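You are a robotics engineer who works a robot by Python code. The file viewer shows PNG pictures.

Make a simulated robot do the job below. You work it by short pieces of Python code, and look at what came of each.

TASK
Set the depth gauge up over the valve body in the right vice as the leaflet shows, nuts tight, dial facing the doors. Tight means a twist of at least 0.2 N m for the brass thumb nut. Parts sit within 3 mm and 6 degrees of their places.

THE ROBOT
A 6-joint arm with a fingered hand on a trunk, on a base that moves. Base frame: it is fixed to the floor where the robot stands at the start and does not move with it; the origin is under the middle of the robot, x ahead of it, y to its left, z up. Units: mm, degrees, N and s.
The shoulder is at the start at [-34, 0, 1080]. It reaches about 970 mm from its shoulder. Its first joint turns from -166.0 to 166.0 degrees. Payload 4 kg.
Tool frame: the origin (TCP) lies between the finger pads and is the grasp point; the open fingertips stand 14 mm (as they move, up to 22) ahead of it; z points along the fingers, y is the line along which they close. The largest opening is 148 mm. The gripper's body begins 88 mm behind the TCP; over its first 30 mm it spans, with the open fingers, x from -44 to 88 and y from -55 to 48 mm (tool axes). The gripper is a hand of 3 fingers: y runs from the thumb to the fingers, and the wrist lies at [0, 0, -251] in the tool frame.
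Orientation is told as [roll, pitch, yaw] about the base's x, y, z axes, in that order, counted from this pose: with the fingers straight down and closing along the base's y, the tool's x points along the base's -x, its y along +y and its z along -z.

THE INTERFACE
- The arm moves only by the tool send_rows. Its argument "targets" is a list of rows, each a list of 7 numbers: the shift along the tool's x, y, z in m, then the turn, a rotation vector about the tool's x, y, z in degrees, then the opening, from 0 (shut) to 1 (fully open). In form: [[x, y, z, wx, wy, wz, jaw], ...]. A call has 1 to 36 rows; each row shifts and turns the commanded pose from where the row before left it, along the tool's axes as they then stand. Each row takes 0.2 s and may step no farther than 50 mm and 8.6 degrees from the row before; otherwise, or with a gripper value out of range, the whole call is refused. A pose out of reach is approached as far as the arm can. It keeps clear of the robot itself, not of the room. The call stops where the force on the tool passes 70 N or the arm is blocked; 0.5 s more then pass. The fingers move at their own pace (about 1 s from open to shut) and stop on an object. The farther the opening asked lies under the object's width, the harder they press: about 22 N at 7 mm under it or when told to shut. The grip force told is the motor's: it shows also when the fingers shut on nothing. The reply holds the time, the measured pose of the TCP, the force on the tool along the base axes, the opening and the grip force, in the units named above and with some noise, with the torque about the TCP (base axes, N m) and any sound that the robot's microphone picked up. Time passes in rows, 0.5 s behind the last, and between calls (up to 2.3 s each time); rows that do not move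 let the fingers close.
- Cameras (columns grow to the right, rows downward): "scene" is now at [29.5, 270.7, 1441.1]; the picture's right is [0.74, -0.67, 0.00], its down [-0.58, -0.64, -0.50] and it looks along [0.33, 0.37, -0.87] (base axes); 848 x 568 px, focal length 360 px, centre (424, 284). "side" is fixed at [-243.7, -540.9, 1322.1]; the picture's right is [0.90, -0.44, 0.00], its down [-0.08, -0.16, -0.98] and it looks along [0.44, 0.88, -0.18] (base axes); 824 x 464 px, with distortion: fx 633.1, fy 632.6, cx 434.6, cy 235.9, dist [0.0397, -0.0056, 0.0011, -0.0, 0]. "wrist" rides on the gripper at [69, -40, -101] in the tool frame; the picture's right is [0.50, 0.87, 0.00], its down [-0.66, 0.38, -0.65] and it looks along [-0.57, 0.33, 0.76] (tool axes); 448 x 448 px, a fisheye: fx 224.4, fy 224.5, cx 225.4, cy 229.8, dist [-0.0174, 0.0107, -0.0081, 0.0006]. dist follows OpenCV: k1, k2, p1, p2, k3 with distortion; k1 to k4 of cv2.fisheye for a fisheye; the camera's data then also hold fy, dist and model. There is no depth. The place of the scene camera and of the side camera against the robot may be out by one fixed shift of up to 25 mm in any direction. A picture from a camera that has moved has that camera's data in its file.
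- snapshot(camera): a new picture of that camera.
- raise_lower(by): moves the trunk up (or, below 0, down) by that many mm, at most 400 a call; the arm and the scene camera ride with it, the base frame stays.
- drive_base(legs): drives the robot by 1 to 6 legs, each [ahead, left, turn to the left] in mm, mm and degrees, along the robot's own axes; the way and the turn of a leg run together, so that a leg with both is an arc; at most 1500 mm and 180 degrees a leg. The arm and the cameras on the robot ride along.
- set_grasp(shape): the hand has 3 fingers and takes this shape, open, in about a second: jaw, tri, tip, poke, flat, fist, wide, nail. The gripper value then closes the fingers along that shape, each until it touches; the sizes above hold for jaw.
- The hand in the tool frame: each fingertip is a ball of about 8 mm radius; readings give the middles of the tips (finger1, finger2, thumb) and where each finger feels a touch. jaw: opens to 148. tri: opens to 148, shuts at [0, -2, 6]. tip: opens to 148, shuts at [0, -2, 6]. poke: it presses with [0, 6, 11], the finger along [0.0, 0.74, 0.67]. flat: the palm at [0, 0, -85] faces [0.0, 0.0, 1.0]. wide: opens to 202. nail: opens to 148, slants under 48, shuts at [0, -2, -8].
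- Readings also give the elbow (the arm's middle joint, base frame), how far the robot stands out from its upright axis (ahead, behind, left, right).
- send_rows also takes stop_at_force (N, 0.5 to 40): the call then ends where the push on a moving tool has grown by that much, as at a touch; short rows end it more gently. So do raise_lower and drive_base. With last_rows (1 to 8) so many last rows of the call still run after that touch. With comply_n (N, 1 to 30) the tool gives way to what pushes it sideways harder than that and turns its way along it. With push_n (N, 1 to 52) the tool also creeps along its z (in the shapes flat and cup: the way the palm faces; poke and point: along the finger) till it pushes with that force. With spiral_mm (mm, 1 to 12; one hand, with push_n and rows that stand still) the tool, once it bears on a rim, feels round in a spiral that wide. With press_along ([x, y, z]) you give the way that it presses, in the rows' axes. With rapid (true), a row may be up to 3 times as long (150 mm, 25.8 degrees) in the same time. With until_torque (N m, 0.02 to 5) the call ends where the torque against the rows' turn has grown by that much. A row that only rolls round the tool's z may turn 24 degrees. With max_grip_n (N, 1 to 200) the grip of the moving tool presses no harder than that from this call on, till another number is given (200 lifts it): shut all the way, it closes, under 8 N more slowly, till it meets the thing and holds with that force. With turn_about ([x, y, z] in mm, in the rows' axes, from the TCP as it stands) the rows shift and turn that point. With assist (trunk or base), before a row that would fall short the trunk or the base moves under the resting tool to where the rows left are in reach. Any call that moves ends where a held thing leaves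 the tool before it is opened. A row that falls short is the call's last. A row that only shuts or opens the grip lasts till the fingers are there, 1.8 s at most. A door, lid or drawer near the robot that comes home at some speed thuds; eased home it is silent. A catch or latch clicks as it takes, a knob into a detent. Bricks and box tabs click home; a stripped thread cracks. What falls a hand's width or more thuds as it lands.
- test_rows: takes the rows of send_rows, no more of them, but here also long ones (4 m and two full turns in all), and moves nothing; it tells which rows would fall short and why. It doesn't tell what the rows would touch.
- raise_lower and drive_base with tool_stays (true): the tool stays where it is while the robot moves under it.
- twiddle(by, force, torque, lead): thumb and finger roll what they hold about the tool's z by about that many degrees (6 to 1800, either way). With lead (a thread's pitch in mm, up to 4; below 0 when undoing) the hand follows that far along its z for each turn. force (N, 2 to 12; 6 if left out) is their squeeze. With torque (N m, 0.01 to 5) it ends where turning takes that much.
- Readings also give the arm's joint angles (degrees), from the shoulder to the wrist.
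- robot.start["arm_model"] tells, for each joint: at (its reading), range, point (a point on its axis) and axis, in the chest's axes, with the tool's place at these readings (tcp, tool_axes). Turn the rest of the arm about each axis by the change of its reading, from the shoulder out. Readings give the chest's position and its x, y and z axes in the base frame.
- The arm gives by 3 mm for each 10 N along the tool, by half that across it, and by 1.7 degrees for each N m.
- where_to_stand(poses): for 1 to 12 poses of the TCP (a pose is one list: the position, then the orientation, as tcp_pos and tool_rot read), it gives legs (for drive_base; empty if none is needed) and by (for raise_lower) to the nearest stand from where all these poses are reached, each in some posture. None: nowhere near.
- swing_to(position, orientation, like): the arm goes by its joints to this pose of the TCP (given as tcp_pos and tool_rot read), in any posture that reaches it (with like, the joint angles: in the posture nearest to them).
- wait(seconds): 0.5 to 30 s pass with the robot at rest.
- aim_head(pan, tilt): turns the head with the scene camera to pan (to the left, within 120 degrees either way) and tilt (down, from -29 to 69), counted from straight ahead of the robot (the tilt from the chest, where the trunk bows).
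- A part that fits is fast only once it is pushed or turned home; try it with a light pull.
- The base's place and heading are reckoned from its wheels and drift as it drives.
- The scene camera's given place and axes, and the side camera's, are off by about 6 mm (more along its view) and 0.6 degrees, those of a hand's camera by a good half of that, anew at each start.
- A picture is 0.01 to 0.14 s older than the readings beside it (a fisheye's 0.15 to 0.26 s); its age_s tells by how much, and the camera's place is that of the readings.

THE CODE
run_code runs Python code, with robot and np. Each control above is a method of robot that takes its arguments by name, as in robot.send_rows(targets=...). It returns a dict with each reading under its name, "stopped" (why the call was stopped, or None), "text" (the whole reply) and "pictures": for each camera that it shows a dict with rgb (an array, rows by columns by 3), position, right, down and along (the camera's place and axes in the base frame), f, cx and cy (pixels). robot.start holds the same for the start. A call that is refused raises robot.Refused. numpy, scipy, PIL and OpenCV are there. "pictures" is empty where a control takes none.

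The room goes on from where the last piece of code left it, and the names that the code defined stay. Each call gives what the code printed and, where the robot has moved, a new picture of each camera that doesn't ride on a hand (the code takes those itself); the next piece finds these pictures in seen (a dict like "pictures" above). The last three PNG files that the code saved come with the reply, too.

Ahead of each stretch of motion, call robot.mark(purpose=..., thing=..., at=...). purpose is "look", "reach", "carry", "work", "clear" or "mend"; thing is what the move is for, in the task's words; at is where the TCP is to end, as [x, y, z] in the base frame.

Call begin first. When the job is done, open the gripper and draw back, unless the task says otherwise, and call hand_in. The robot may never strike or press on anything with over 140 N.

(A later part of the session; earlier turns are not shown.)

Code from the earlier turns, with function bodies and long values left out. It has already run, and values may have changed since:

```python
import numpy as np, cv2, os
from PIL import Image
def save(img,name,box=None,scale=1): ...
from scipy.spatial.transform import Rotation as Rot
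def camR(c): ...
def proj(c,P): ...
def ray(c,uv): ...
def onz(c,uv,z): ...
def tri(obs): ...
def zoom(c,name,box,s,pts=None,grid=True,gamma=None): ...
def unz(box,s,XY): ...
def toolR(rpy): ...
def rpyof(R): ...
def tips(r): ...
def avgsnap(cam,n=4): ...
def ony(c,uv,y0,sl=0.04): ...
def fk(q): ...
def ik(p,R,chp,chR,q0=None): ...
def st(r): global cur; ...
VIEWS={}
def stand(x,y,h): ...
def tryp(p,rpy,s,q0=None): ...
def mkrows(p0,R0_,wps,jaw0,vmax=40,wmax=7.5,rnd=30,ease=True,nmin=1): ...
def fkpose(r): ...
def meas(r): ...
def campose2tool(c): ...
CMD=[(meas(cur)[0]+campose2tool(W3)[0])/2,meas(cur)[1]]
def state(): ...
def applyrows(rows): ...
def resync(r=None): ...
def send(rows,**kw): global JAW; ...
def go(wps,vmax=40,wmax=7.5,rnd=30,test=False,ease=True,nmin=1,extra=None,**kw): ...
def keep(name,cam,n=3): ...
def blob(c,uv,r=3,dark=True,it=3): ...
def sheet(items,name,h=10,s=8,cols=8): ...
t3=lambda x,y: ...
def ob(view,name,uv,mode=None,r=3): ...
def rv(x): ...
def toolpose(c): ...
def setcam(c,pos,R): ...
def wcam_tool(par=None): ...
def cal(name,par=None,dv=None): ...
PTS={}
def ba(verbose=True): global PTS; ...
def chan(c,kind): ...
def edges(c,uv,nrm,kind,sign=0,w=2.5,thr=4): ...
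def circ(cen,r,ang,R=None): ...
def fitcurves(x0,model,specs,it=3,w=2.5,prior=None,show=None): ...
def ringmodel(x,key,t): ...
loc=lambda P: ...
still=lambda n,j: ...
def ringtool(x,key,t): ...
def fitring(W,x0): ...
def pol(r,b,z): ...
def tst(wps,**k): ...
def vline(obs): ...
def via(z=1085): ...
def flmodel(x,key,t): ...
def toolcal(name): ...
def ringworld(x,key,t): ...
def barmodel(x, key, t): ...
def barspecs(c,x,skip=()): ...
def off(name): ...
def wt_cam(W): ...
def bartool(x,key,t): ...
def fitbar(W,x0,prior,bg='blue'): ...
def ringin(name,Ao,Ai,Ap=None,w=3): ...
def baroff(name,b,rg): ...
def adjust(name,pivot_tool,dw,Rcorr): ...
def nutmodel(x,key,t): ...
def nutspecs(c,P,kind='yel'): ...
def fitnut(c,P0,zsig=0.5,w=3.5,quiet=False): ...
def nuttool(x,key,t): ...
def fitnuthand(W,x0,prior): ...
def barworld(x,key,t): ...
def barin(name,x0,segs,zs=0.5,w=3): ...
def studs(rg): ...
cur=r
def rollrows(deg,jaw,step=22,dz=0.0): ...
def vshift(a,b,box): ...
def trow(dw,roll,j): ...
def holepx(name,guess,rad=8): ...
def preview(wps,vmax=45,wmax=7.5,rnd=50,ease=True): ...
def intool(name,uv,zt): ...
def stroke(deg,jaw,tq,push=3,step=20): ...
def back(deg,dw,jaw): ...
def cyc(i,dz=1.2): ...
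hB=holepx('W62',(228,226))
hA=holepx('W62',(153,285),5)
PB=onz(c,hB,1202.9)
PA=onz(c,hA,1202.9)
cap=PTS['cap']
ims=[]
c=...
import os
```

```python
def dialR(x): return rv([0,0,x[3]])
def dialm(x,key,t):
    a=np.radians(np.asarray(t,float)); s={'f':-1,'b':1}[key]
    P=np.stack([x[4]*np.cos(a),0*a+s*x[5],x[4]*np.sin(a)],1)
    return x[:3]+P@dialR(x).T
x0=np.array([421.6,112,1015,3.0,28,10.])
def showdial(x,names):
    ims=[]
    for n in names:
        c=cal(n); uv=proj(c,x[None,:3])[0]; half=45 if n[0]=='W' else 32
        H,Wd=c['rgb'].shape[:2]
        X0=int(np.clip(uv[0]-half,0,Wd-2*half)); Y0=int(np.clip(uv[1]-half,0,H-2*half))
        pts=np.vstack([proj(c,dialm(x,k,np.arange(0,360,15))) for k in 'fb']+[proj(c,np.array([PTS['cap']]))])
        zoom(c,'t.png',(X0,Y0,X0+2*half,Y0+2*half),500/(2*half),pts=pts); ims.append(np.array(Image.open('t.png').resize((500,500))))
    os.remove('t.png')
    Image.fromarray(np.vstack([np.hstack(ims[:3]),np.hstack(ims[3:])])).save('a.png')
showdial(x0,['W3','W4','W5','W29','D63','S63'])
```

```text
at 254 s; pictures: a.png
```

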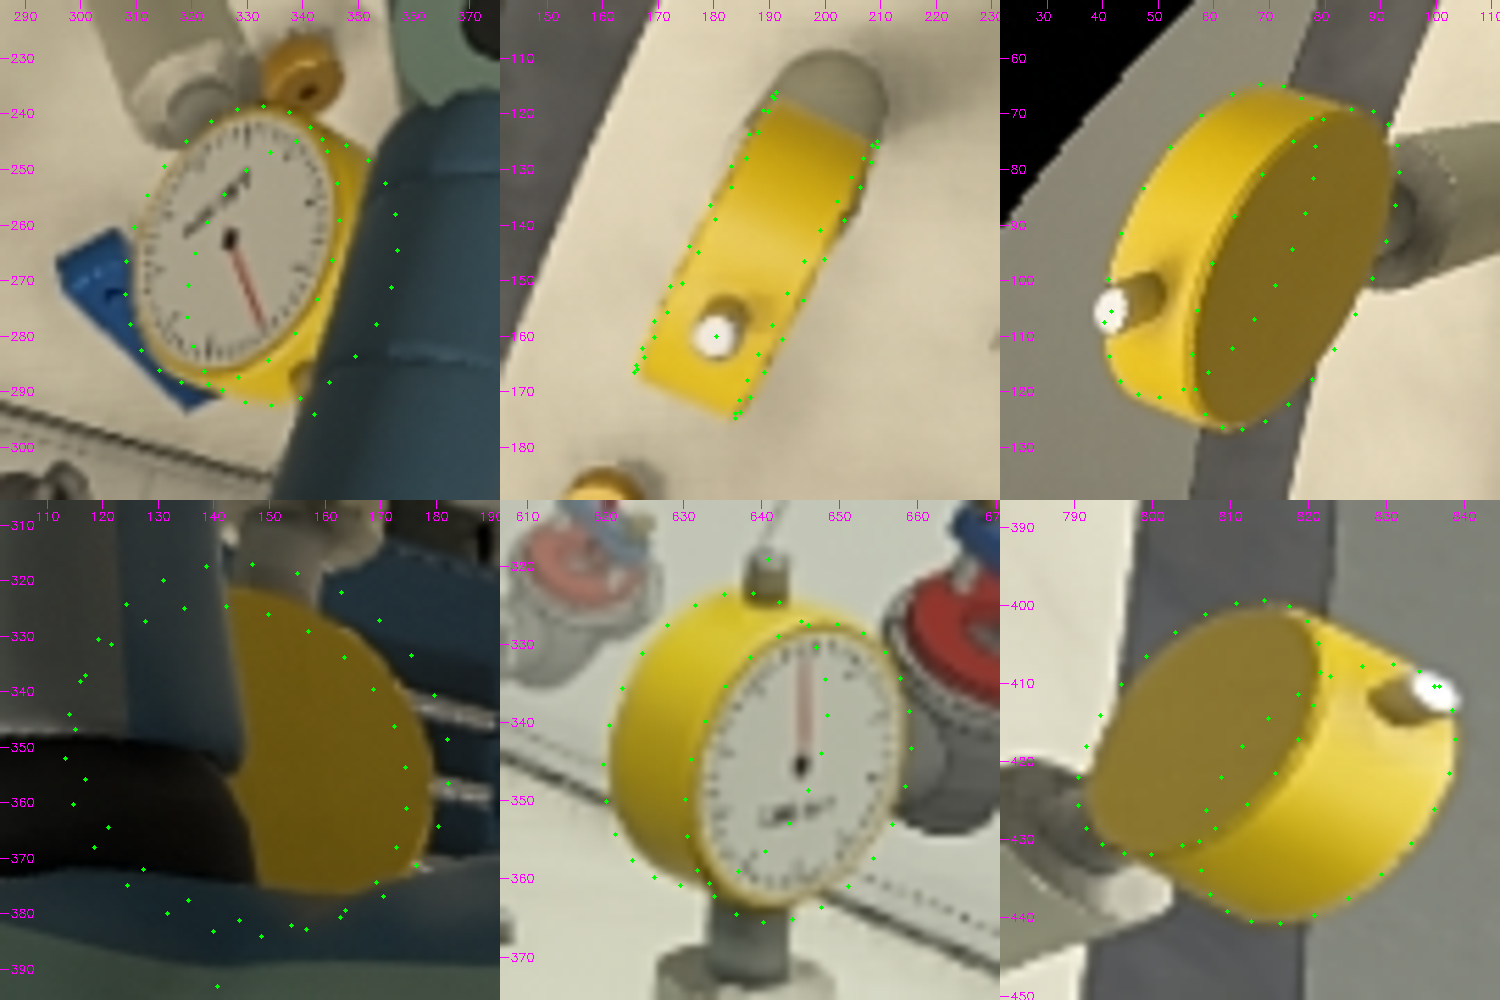

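```python
ar=lambda a,b,s=8:np.arange(a,b,s,dtype=float)
sp=[(cal('W3'),'f',ar(-100,50),'yel',0),
    (cal('W4'),'f',ar(30,170),'yel',0),(cal('W4'),'b',ar(30,170),'yel',0),
    (cal('W5'),'f',np.r_[ar(20,55),ar(115,190)],'yel',0),(cal('W5'),'b',np.r_[ar(-140,-100),ar(-70,10)],'yel',0),
    (cal('D63'),'b',ar(105,240),'yel',0),(cal('D63'),'f',np.r_[ar(-65,60)],'yel',0),
    (cal('S63'),'b',ar(-60,30),'yel',0),(cal('S63'),'f',ar(110,200),'yel',0)]
DL,D=fitcurves(np.array([421.6,112,1015,3.0,27.2,10.]),dialm,sp,it=4,w=2.5)
showdial(DL,['W3','W4','W5','W26','D63','S63'])
# holder tube top and collar from the side view
c=cal('D63')
for nm,uv in [('tube top centre',(637.7,372.7)),('tube bottom',(635.3,427)),('cap top',(640.7,319.2)),('collar bottom front',(638.3,373.6))]:
    d=ray(c,uv); o=np.array(c['position']); t=((DL[:2]-o[:2])@d[:2])/(d[:2]@d[:2]); print(nm,o+t*d)
print('px size',np.linalg.norm(DL[:3]-o)/633)
```

```text
fit [ 421.79  111.79 1016.1     2.61   27.07    9.86] +- [0.1  0.06 0.13 0.21 0.1  0.07] ['13:0.60', '18:0.21', '18:0.28', '14:0.20', '15:0.09', '17:0.20', '16:0.52', '12:0.33', '12:0.43']
tube top centre [421.33 112.23 971.98]
tube bottom [421.76 111.82 888.23]
cap top [ 421.43  112.14 1052.34]
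collar bottom front [421.97 111.62 970.73]
px size 1.5325790944204039
at 254 s; pictures: a.png
```

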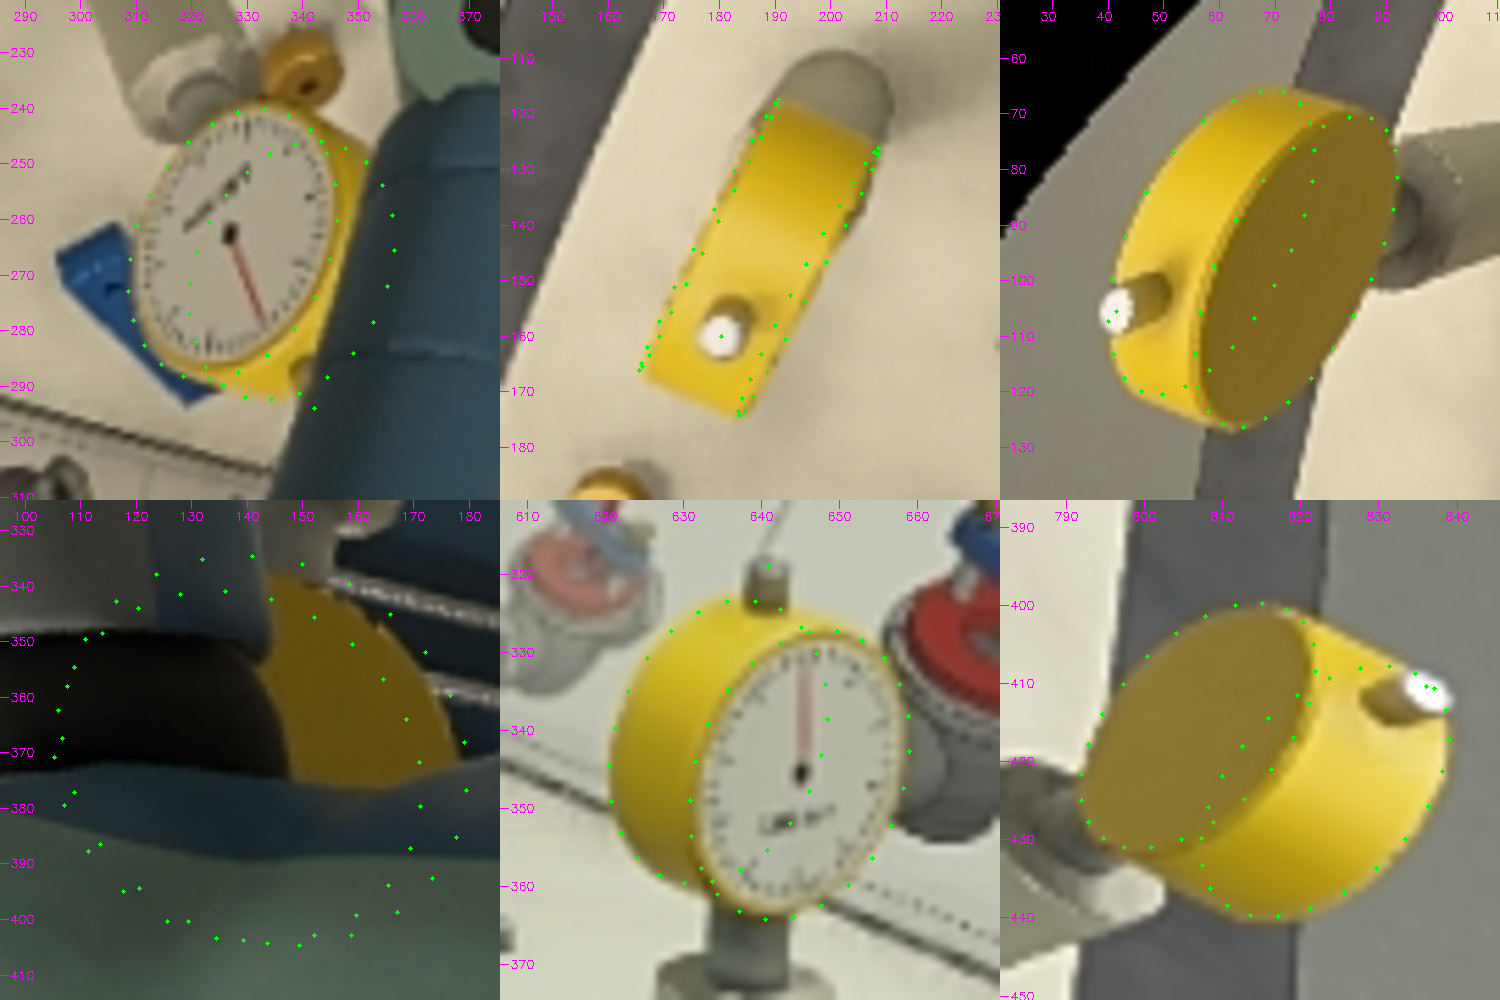

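```python
print(robot.start['arm_model'])
def reach(pos,R):
    p,Rc=state()
    rows=[]
    # one long row through a raised point
    mid=np.array([p[0],p[1],1240.])
    d=Rc.T@(mid-p)/1000; rows.append([*map(float,d),0,0,0,0.3])
    w=Rot.from_matrix(Rc.T@R).as_rotvec(degrees=True)
    if w[2]>0 : pass
    d=Rc.T@(np.array(pos)-mid)/1000; rows.append([*map(float,d),*map(float,w),0.3])
    return robot.test_rows(targets=rows)['text'].split('\n')[0][:200]
for tilt in (0,5,10,15):
    for z in (1290,1305,1320,1335):
        R=rv([tilt,0,0])@toolR((0,0,-80))
        print(tilt,z,reach((13,995,z),R))
```

```text
{'at': [6.37, 8.38, 0.0, 113.61, 1.4, 48.58, -97.21], 'range': [[-164.0, 164.0], [-84.0, 118.0], [0.0, 0.0], [2.0, 147.0], [-164.0, 164.0], [-115.0, 115.0], [-172.0, 172.0]], 'point': [[30.0, 0.0, -167.5], [30.0, 0.0, 0.0], [46.3, -1.8, 111.1], [121.6, -10.2, 364.9], [234.8, -22.9, 338.5], [432.9, -45.0, 214.0], [444.5, -45.0, 145.0]], 'axis': [[0.0, 0.0, -1.0], [0.111, 0.9938, 0.0], [0.0, 0.0, 0.0], [0.111, 0.9938, 0.0], [0.8429, -0.0941, -0.5297], [0.1238, 0.9921, 0.0207], [0.1651, 0.0, -0.9863]], 'slides': [False, False, False, False, False, False, False], 'tcp': [474.3, -45.0, -33.2], 'tool_axes': [[-0.9863, 0.0, -0.1651], [0.0, 1.0, 0.0], [0.1651, 0.0, -0.9863]]}
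0 1290 every row is in reach
0 1305 would fall short: row 2 (row 2: joint 5 at its end (1 is at the shoulder); short by 12.0 mm and 11.0 degrees; no clear posture reaches the last pose from here; it does with the base 100.0 mm ahead and
0 1320 would fall short: row 2 (row 2: joint 5 at its end (1 is at the shoulder); short by 28.0 mm and 25.0 degrees; no clear posture reaches the last pose from here; it does with the base 100.0 mm ahead and
0 1335 would fall short: row 2 (row 2: joint 5 at its end (1 is at the shoulder); short by 46.0 mm and 37.0 degrees; no clear posture reaches the last pose from here; it does with the base 100.0 mm ahead and
5 1290 every row is in reach
5 1305 every row is in reach
5 1320 every row is in reach
5 1335 would fall short: row 2 (row 2: joint 5 at its end (1 is at the shoulder); short by 8.0 mm and 6.0 degrees; no clear posture reaches the last pose from here; it does with the base 100.0 mm ahead and 0
10 1290 every row is in reach
10 1305 every row is in reach
10 1320 every row is in reach
10 1335 every row is in reach
15 1290 every row is in reach
15 1305 every row is in reach
15 1320 every row is in reach
15 1335 every row is in reach
at 254 s; pictures: scene, side
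```

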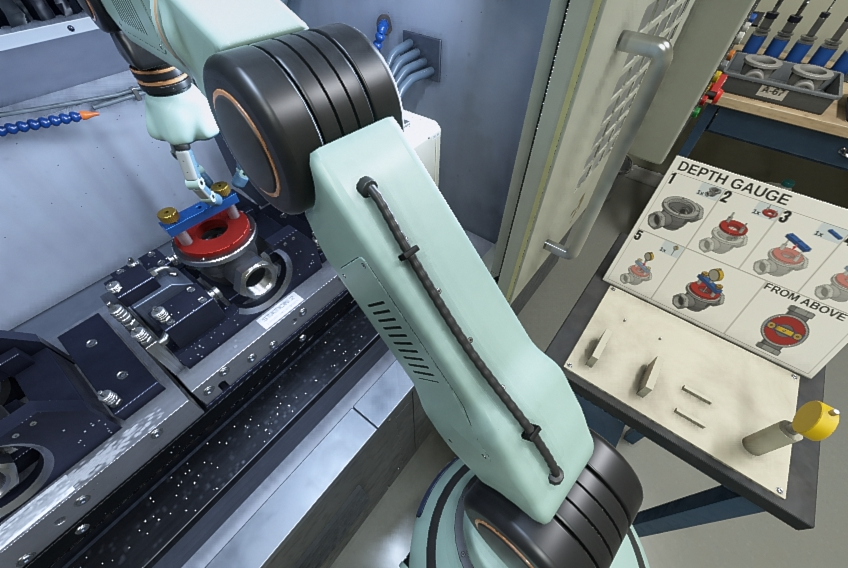

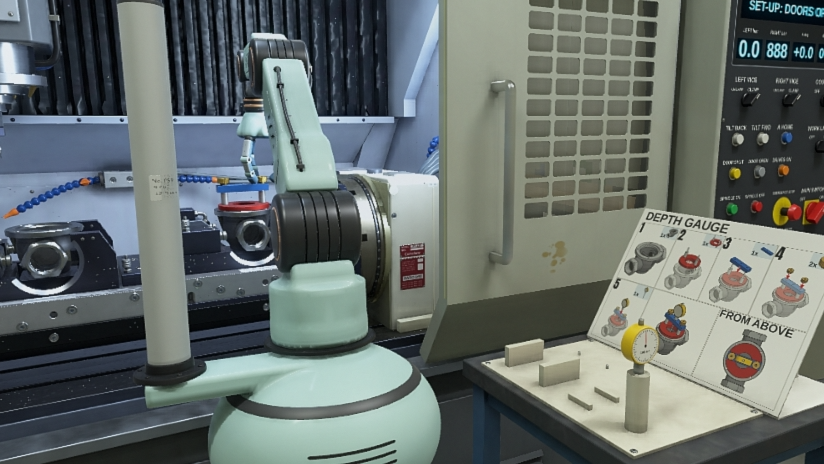

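```python
resync(); print(CMD[0],rpyof(CMD[1]))
TIL=18
def Rdial(yaw,til=TIL): return rv([0,0,yaw])@rv([0,-til,0])@toolR((0,0,0))
DT=np.array([0,-5.6,5.3])   # dial centre in tool frame
Rg=Rdial(DL[3]); Pg=DL[:3]-Rg@DT; Ph=Pg-70*Rg[:,2]
print(Pg,Ph,rpyof(Rg))
wps=[((58.3,998,1250),(0,0,-152),0.26),((50,900,1245),(0,0,-115)),(pol(370,80,1190),(0,0,-75)),(pol(280,58,1105),(0,0,-50),0.3),(pol(255,32,1085),(0,0,-42)),(pol(290,10,1085),(0,0,-33)),((378,265,1108),Rdial(-14,9),0.38),(Ph,Rg,0.40)]
print(tst(wps,vmax=45,wmax=8.3,rnd=50))
print(preview(wps,vmax=45,wmax=8.3,rnd=50).round(1))
# placing poses
for yaw,zc in [(27,1335),(27,1325),(20,1315),(10,1300),(2,1290),(2,1231)]:
    R=Rdial(yaw); print(yaw,zc,reach(np.array([13,995.3,zc])-R@DT,R) if False else tryp(np.array([13,995.3,zc])-R@DT,rpyof(R),(np.array(cur['chest position']),np.array(cur['chest axes']).T)))
```

```text
[  57.6   997.79 1204.2 ] [  -0.25   -0.12 -164.52]
[ 419.9   117.31 1021.14] [ 398.3   116.33 1087.72] [  0.   -18.     2.61]
(30, 'every row is in reach')
[[  57.8  997.8 1214.5   -0.2   -0.1 -161.7    0.3]
 [  58.   997.2 1235.5   -0.1   -0.  -155.7    0.3]
 [  57.3  986.1 1248.9    0.     0.  -147.7    0.3]
 [  55.5  965.2 1248.3    0.     0.  -139.6    0.3]
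 [  53.7  944.  1247.2    0.     0.  -131.6    0.3]
 [  51.9  922.7 1246.1    0.     0.  -123.6    0.3]
 [  52.5  898.7 1242.5    0.     0.  -115.5    0.3]
 [  57.   870.2 1234.6    0.     0.  -107.5    0.3]
 [  64.3  838.5 1223.7    0.     0.   -99.5    0.3]
 [  71.6  806.6 1212.6    0.     0.   -91.5    0.3]
 [  79.   774.8 1201.6    0.     0.   -83.4    0.3]
 [  90.   743.  1187.9    0.     0.   -75.4    0.3]
 [ 106.8  711.2 1169.7    0.     0.   -69.1    0.3]
 [ 127.7  679.5 1148.6    0.     0.   -62.8    0.3]
 [ 148.7  647.9 1127.4    0.     0.   -56.6    0.3]
 [ 170.5  615.1 1109.9    0.     0.   -50.3    0.3]
 [ 193.4  580.6 1098.5    0.     0.   -47.4    0.3]
 [ 217.1  544.8 1091.5    0.     0.   -44.6    0.3]
 [ 242.1  509.7 1086.7    0.     0.   -41.7    0.3]
 [ 268.7  475.5 1085.     0.     0.   -38.1    0.3]
 [ 295.1  441.1 1085.6    0.     0.   -34.5    0.3]
 [ 317.1  404.2 1088.6    0.2   -1.3  -30.4    0.3]
 [ 334.9  365.  1093.8    0.4   -3.5  -25.7    0.3]
 [ 352.   325.4 1099.5    0.4   -5.7  -21.1    0.4]
 [ 368.1  285.4 1104.1    0.2   -7.9  -16.4    0.4]
 [ 379.7  244.3 1104.1    0.2  -10.2  -11.7    0.4]
 [ 386.6  201.8 1099.4    0.3  -12.8   -7.     0.4]
 [ 392.5  159.1 1093.5    0.3  -15.4   -2.2    0.4]
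 [ 396.5  129.1 1089.5    0.1  -17.2    1.1    0.4]
 [ 398.3  116.3 1087.7   -0.   -18.     2.6    0.4]]
27 1335 (array([-12.43,  41.36,   0.  ,  21.67, -18.64, 106.52, -24.97]), np.float64(2.7696411768657467e-13))
27 1325 (array([-12.42,  38.36,   0.  ,  29.3 , -18.26, 102.13, -23.47]), np.float64(3.7001402729728373e-13))
20 1315 (array([-12.59,  40.79,   0.  ,  26.5 , -19.09, 104.56, -16.96]), np.float64(2.4299552172960737e-13))
10 1300 (array([-12.62,  45.24,   0.  ,  20.55, -19.94, 108.99,  -8.14]), np.float64(3.7590111788808844e-13))
2 1290 (array([-12.51,  50.38,   0.  ,  12.06, -20.65, 114.22,  -1.97]), np.float64(1.6135509014920906))
2 1231 (array([-12.41,  40.03,   0.  ,  42.49, -18.78,  95.6 ,   4.91]), np.float64(8.252515681150076e-13))
at 254 s; pictures: scene, side
```

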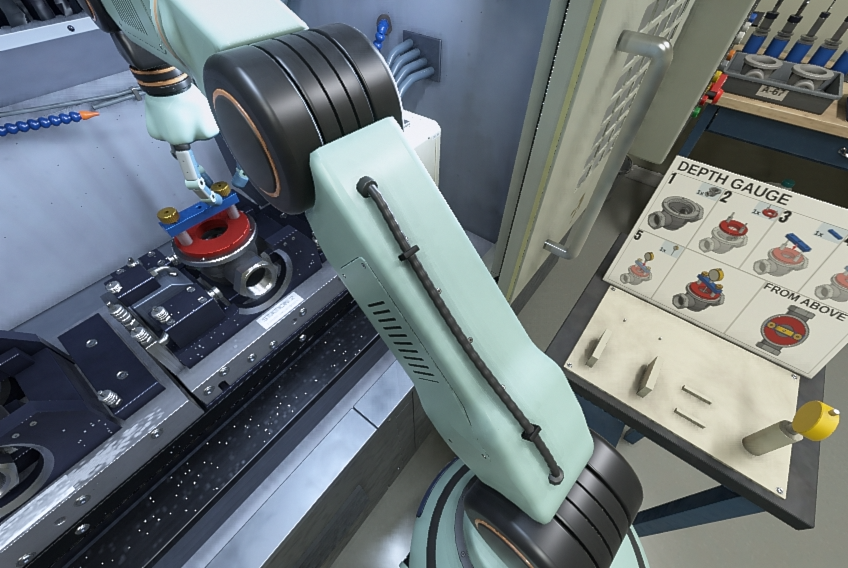

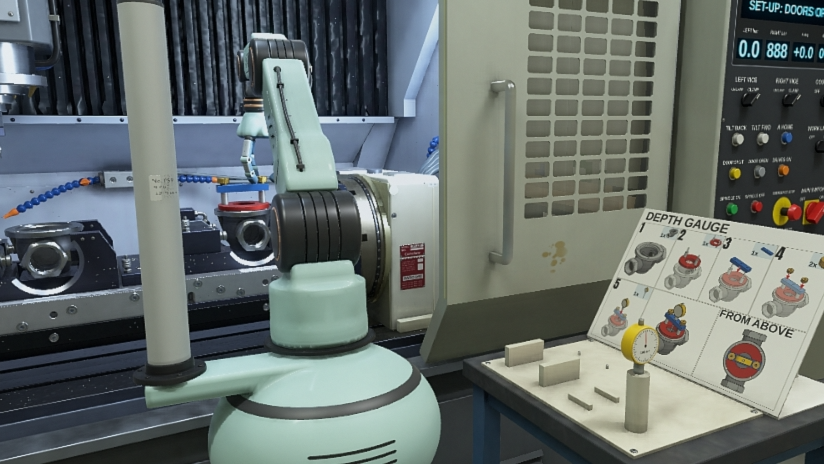

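```python
robot.mark(purpose='reach',thing='dial gauge',at=[float(v) for v in Ph])
r=go(wps,vmax=45,wmax=8.3,rnd=50,extra=still(2,0.40))
keep('W64','wrist'); keep('D64','side'); keep('S64','scene'); c=cal('W64'); p,R=toolcal('W64')
print(off('W64'),rpyof(R))
zoom(c,'a.png',(100,60,350,310),4,pts=np.vstack([proj(c,dialm(DL,k,np.arange(0,360,15))) for k in 'fb']+[proj(c,np.array([PTS['cap']]))]))
```

```text
clock: 261.0 | stopped: None | tcp_pos: [399.0, 116.1, 1086.2] | tool_rot: [0.2, -18.1, 2.5] | force: [0.6, 0.6, 0.4] | ft_torque: [-0.01, 0.01, -0.02] | width: 60.0 | gripper_force: 0.0 | fingertips: [[32.1, 18.9, 6.0], [-31.5, 18.1, 6.5], [0.0, -37.7, 6.1]] | joint angles: [128.7, 14.5, 0.0, 119.6, 25.9, 38.2, -153.9]
   mean force : [0.59, -0.46, 0.27]
   joints allow a turn about the tool's z of : [320.0, -20.0]
   cmd [ 398.3   116.33 1087.72] [ -0.   -18.     2.61] meas-cmd [ 0.7  -0.23 -1.52]
[ 0.16 -0.18 -1.3 ] [  0.15 -18.05   2.54]
at 261 s; pictures: scene, side, a.png
```

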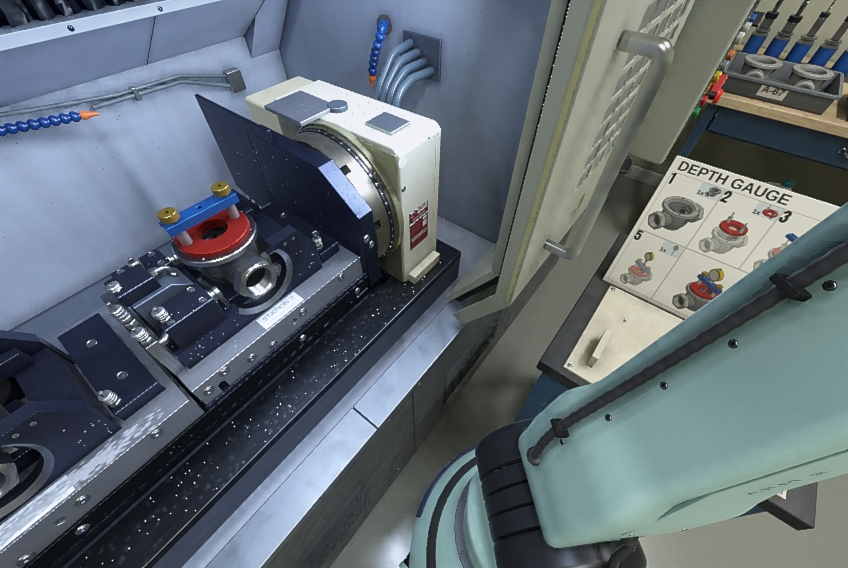

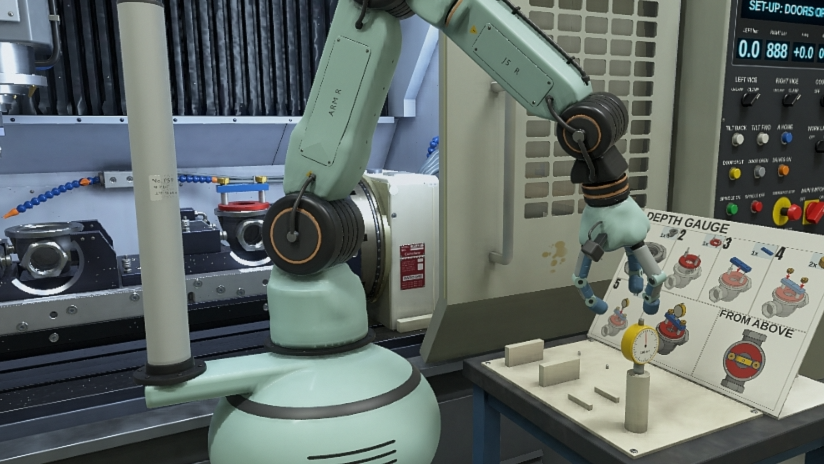

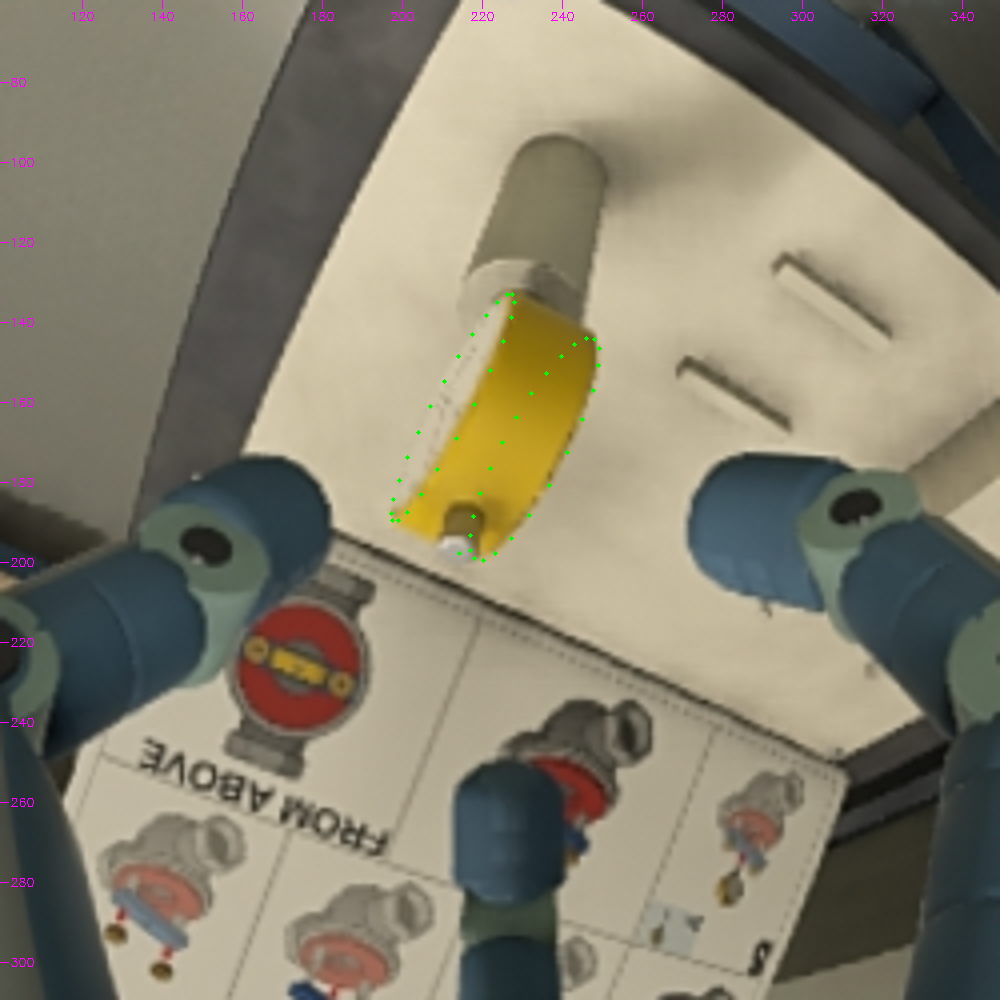

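```python
sp=[(c,'f',ar(70,190),'yel',0),(c,'b',ar(70,175),'yel',0)]
D2,D=fitcurves(DL,dialm,sp,it=4,w=2.5,prior=lambda x:np.r_[(x[2]-DL[2])/.4,(x[3]-DL[3])/0.6,(x[4:]-DL[4:])/.1])
Pg=D2[:3]-Rg@DT; print(Pg)
robot.mark(purpose='reach',thing='dial gauge',at=[float(v) for v in Pg])
r=go([(Pg-np.array([0.1,-0.1,-0.8]),Rg,0.38)],vmax=20,extra=still(2,0.38))
keep('W65','wrist'); keep('D65','side'); c=cal('W65'); p,R=toolcal('W65')
print(R.T@(D2[:3]-p))
zoom(c,'a.png',(110,90,350,330),4,pts=np.vstack([proj(c,dialm(D2,k,np.arange(0,360,15))) for k in 'fb']))
zoom(VIEWS['D65'],'b.png',(570,270,700,400),6)
```

```text
fit [ 422.55  111.12 1016.16    2.43   27.06    9.97] +- [0.74 0.16 0.4  0.43 0.1  0.06] ['15:0.10', '14:0.10']
[ 420.66  116.64 1021.2 ]
clock: 262.4 | stopped: None | tcp_pos: [421.1, 115.9, 1020.3] | tool_rot: [0.2, -18.1, 2.5] | force: [0.5, 0.5, -0.1] | ft_torque: [0.0, 0.0, -0.01] | width: 57.4 | gripper_force: 0.0 | fingertips: [[32.1, 18.9, 6.0], [-30.4, 18.9, 6.1], [-0.1, -36.2, 5.5]] | joint angles: [126.1, 23.2, 0.0, 120.3, 32.4, 29.1, -159.4]
   mean force : [-0.12, 0.03, -0.18]
   joints allow a turn about the tool's z of : [330.0, -10.0]
   cmd [ 420.56  116.74 1022.  ] [  0.   -18.     2.61] meas-cmd [ 0.54 -0.84 -1.7 ]
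[ 0.11 -5.86  5.04]
at 262 s; pictures: scene, side, a.png, b.png
```

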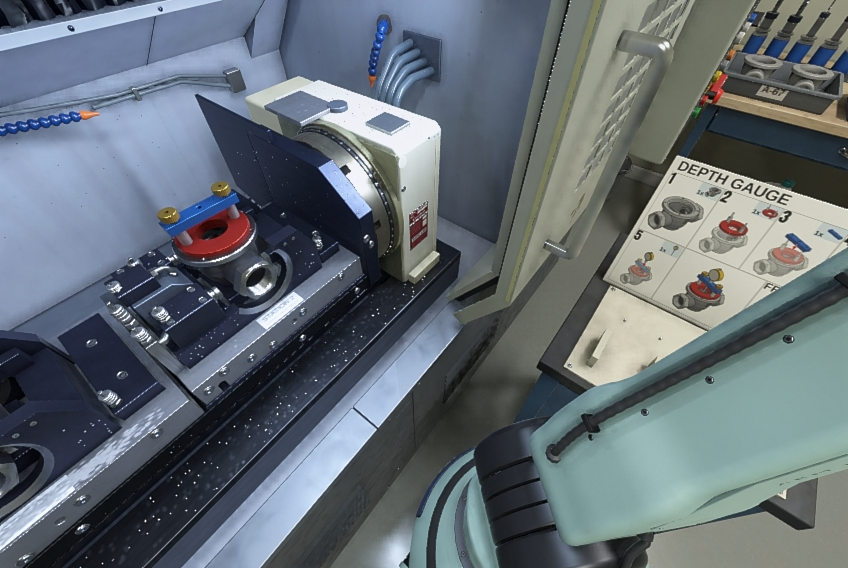

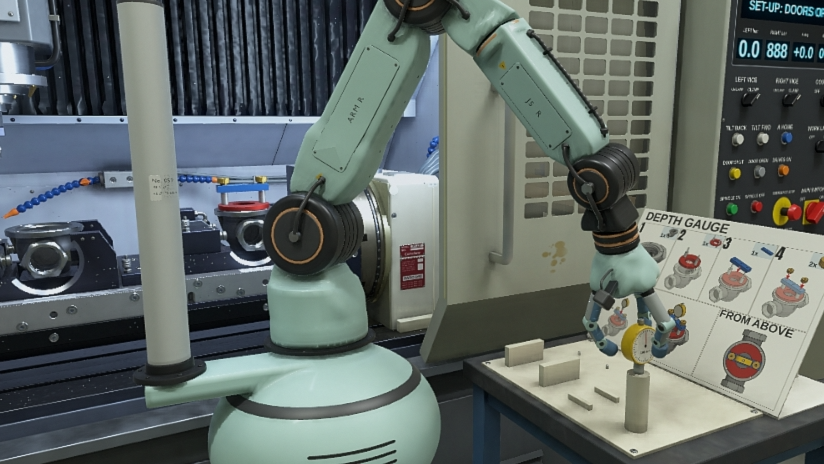

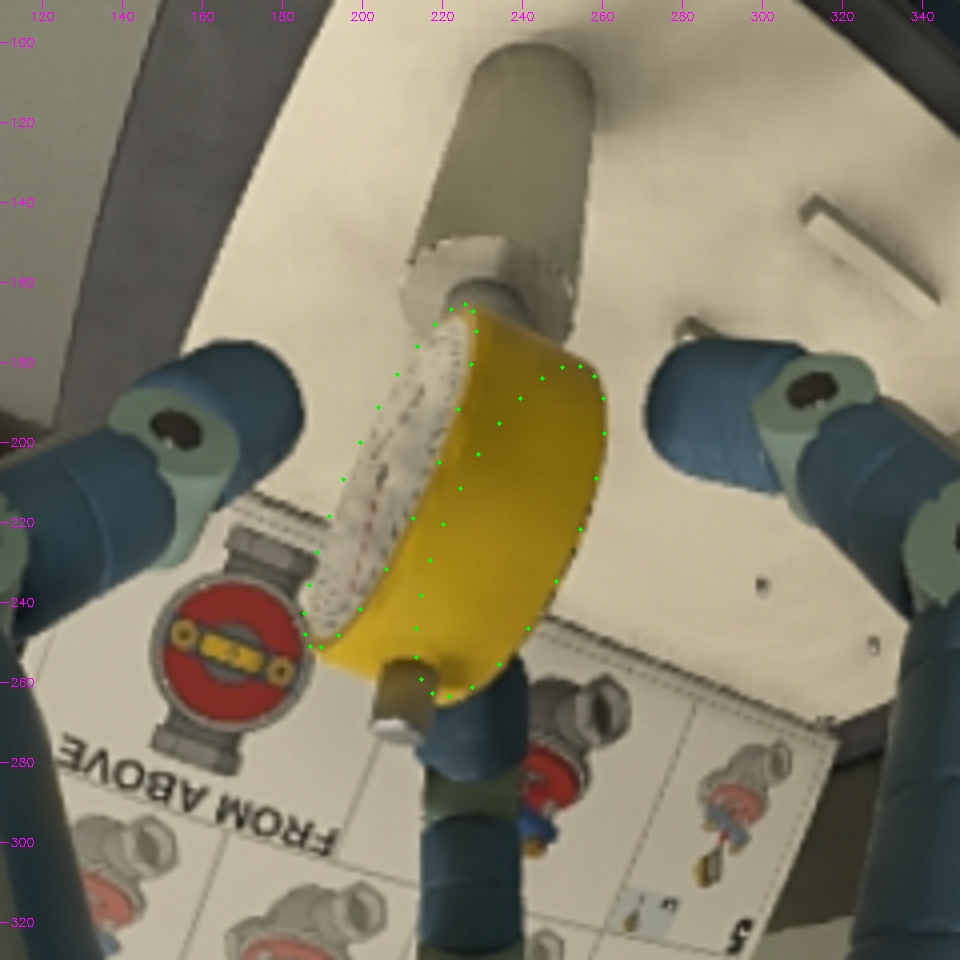

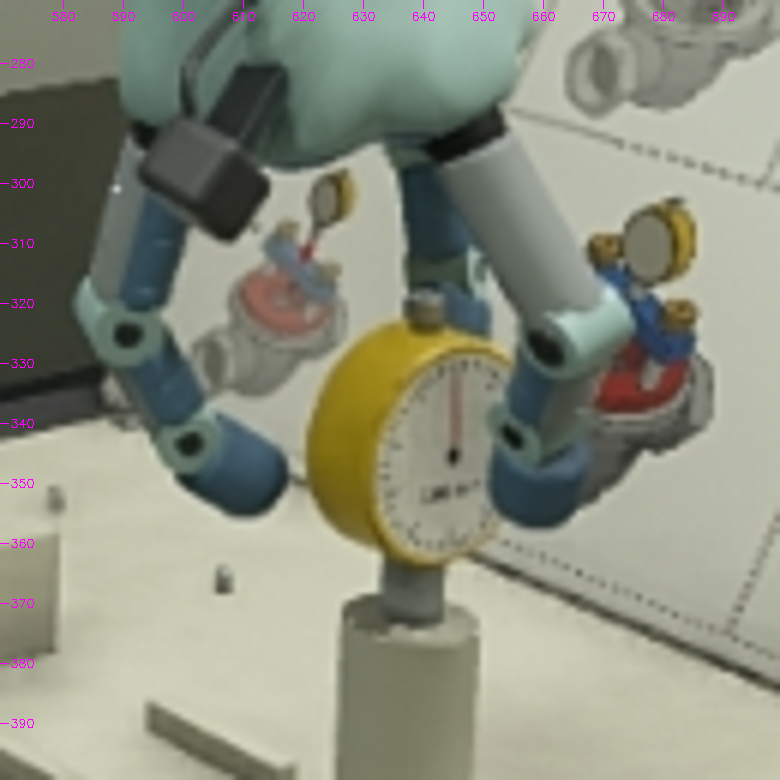

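```python
JD=0.15
r=send([[0,0,0,0,0,0,0.28],[0,0,0,0,0,0,JD]]+still(2,JD),max_grip_n=11)
keep('W66','wrist'); keep('D66','side'); c=cal('W66'); p,R=toolcal('W66')
zoom(c,'a.png',(110,90,350,330),4,pts=np.vstack([proj(c,dialm(D2,k,np.arange(0,360,15))) for k in 'fb']))
zoom(VIEWS['D66'],'b.png',(570,270,700,400),6)
```

```text
clock: 264.5 | stopped: None | tcp_pos: [421.2, 115.7, 1020.3] | tool_rot: [0.1, -18.1, 2.5] | force: [-1.0, 0.1, 0.6] | ft_torque: [0.0, 0.0, 0.05] | width: 25.6 | gripper_force: 10.8 | fingertips: [[11.1, 10.1, 2.3], [-11.9, 10.0, 3.7], [0.8, -21.6, 6.4]] | joint angles: [126.1, 23.2, 0.0, 120.4, 32.4, 29.0, -159.5]
   mean force : [-0.26, -0.06, 0.06]
   touch : [[11.3, 3.6, 3.4], [-11.9, 3.4, 3.3], [-0.8, -16.0, 5.4]]
   joints allow a turn about the tool's z of : [330.0, -10.0]
   cmd [ 420.56  116.74 1022.  ] [  0.   -18.     2.61] meas-cmd [ 0.64 -1.04 -1.7 ]
at 265 s; pictures: scene, side, a.png, b.png
```

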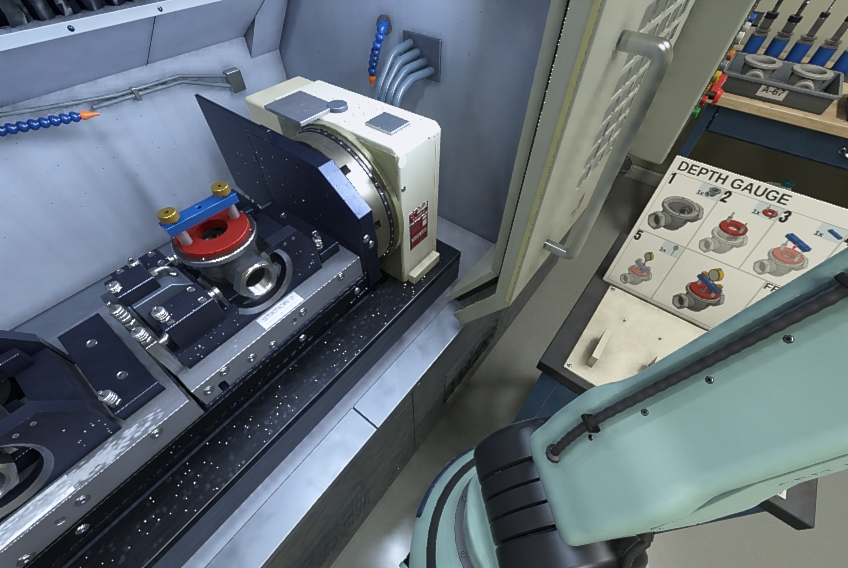

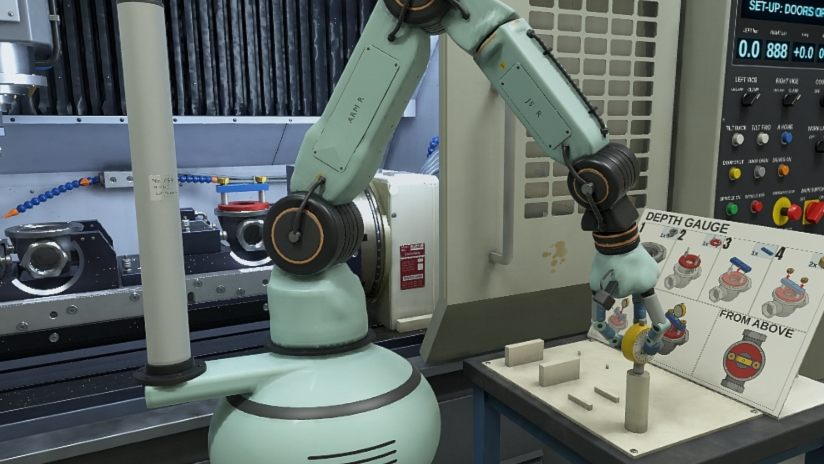

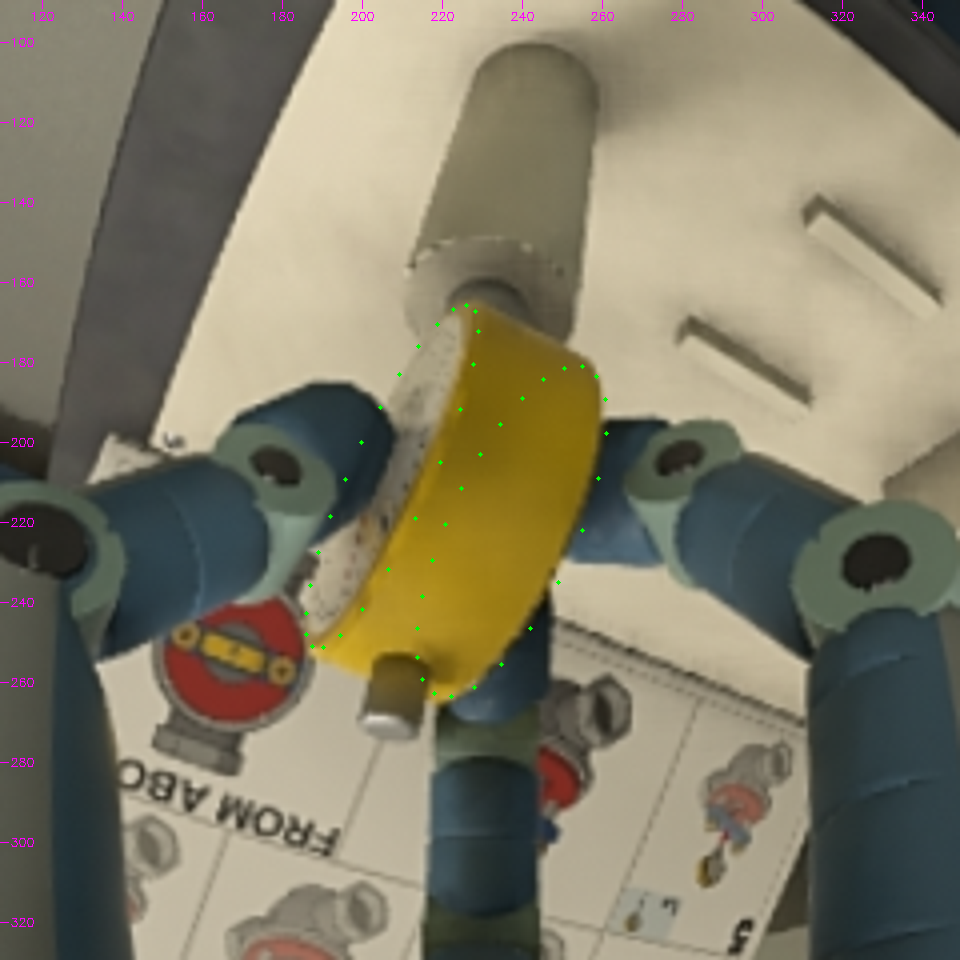

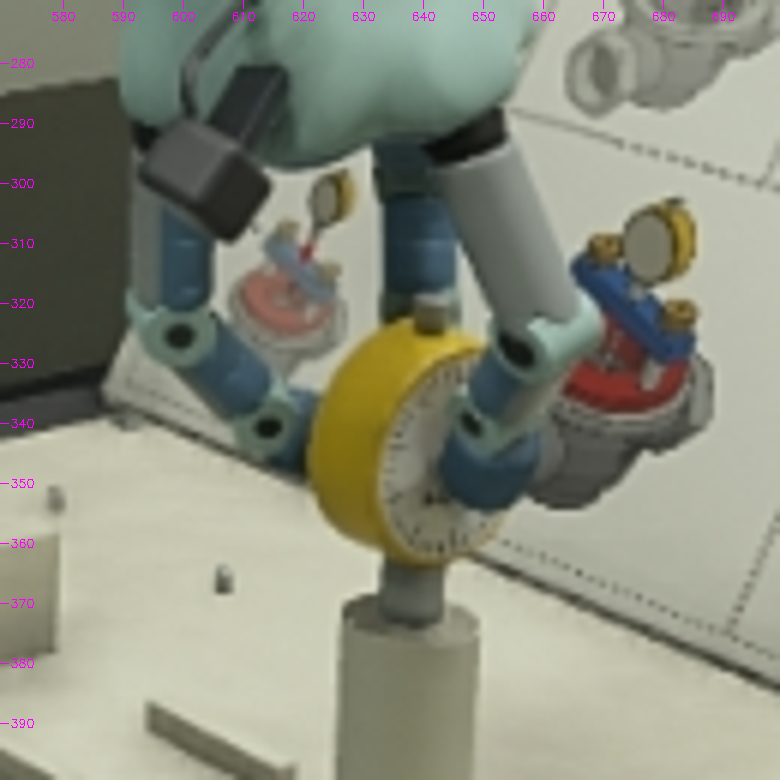

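```python
robot.mark(purpose='carry',thing='dial gauge',at=[420.6,116.7,1120])
r=go([(CMD[0]+[0,0,98],None)],vmax=13,extra=still(2,JD))
keep('W67','wrist'); keep('D67','side',n=6); keep('S67','scene'); c=cal('W67'); p,R=toolcal('W67')
zoom(c,'a.png',(130,70,330,290),4.5)
zoom(VIEWS['D67'],'b.png',(590,230,700,390),6)
```

```text
clock: 267.4 | stopped: None | tcp_pos: [420.2, 117.3, 1119.7] | tool_rot: [0.2, -18.1, 2.5] | force: [0.6, -0.4, -1.1] | ft_torque: [0.01, 0.01, 0.01] | width: 24.8 | gripper_force: 8.2 | fingertips: [[13.1, 8.7, 4.8], [-12.6, 8.7, 4.1], [0.6, -21.5, 6.5]] | joint angles: [126.8, 13.8, 0.0, 114.2, 22.6, 43.2, -148.1]
   mean force : [0.01, -0.02, -1.12]
   touch : [[12.0, 2.6, 3.7], [-13.4, 3.4, 4.2], [-0.3, -16.7, 6.1]]
   joints allow a turn about the tool's z of : [320.0, -20.0]
   cmd [ 420.56  116.74 1120.  ] [  0.   -18.     2.61] meas-cmd [-0.36  0.56 -0.3 ]
at 267 s; pictures: scene, side, a.png, b.png
```

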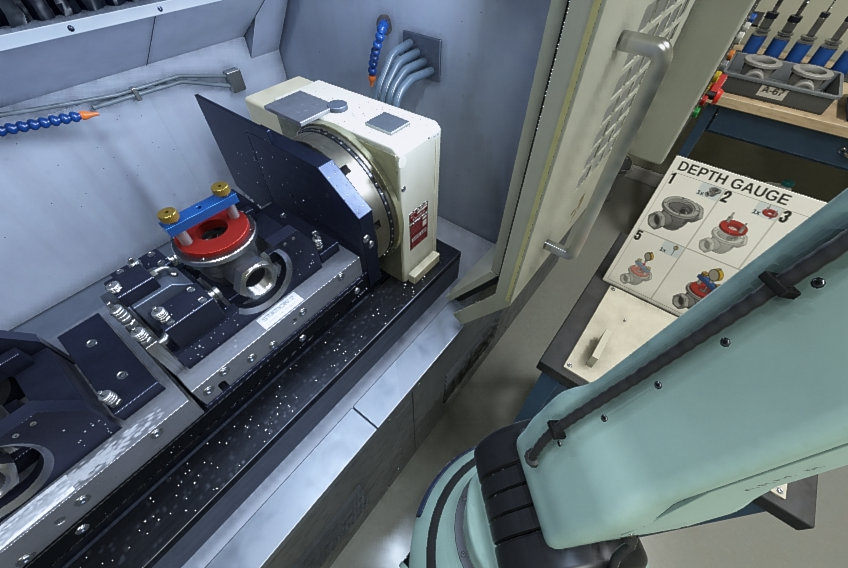

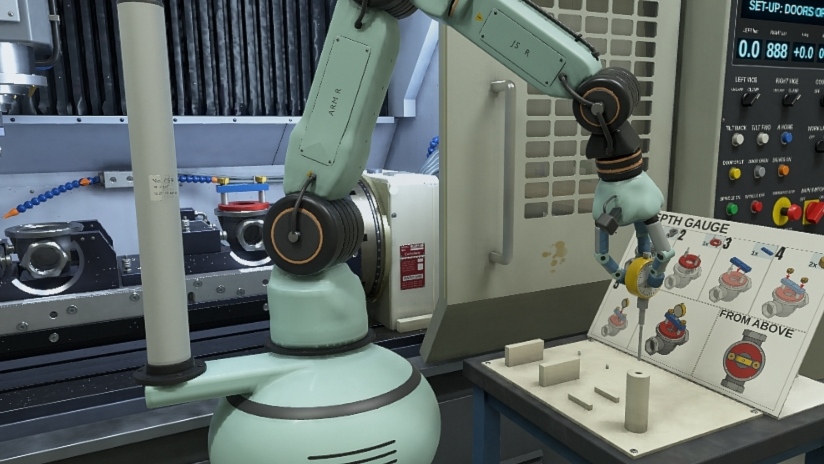

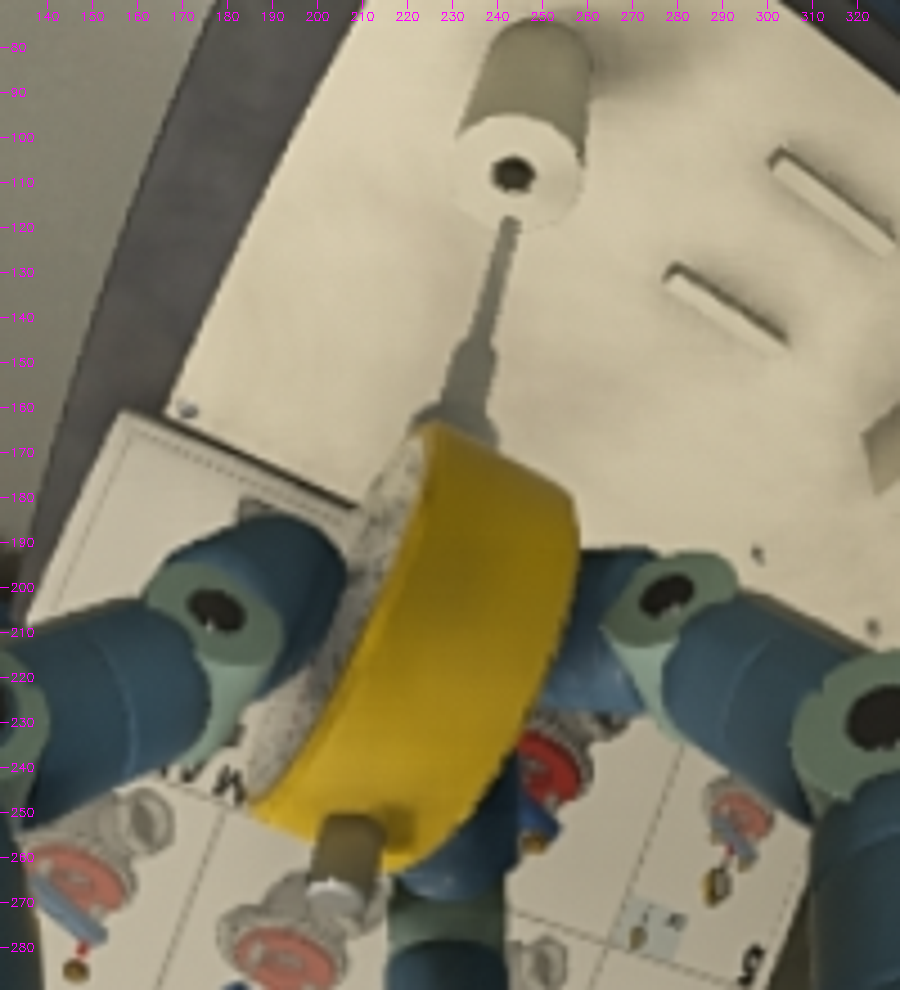

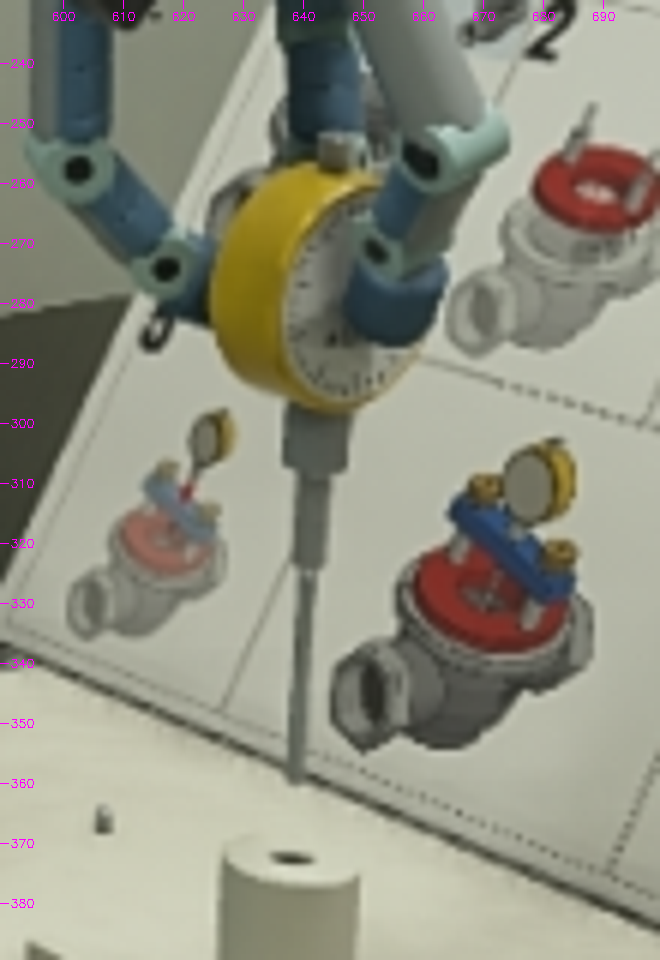

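```python
cd=cal('D67')
def axispt(cd,uv,xy):
    d=ray(cd,uv); o=np.array(cd['position']); t=((xy-o[:2])@d[:2])/(d[:2]@d[:2]); return o+t*d
for nm,uv in [('tip',(638.6,359.8)),('stem end',(640.6,323.6)),('collar bottom',(641.4,307.0)),('cap top',(644.6,251.9)),('hole',(637.7,372.6))]:
    print(nm,axispt(cd,uv,np.array([421.8,111.5])))
zoom(c,'a.png',(215,95,265,175),11)
zoom(cd,'b.png',(625,295,660,380),11)
```

```text
tip [421.4  111.89 991.67]
stem end [ 421.43  111.86 1045.9 ]
collar bottom [ 421.31  111.97 1070.41]
cap top [ 421.38  111.91 1150.23]
hole [421.19 112.09 972.21]
at 267 s; pictures: a.png, b.png
```

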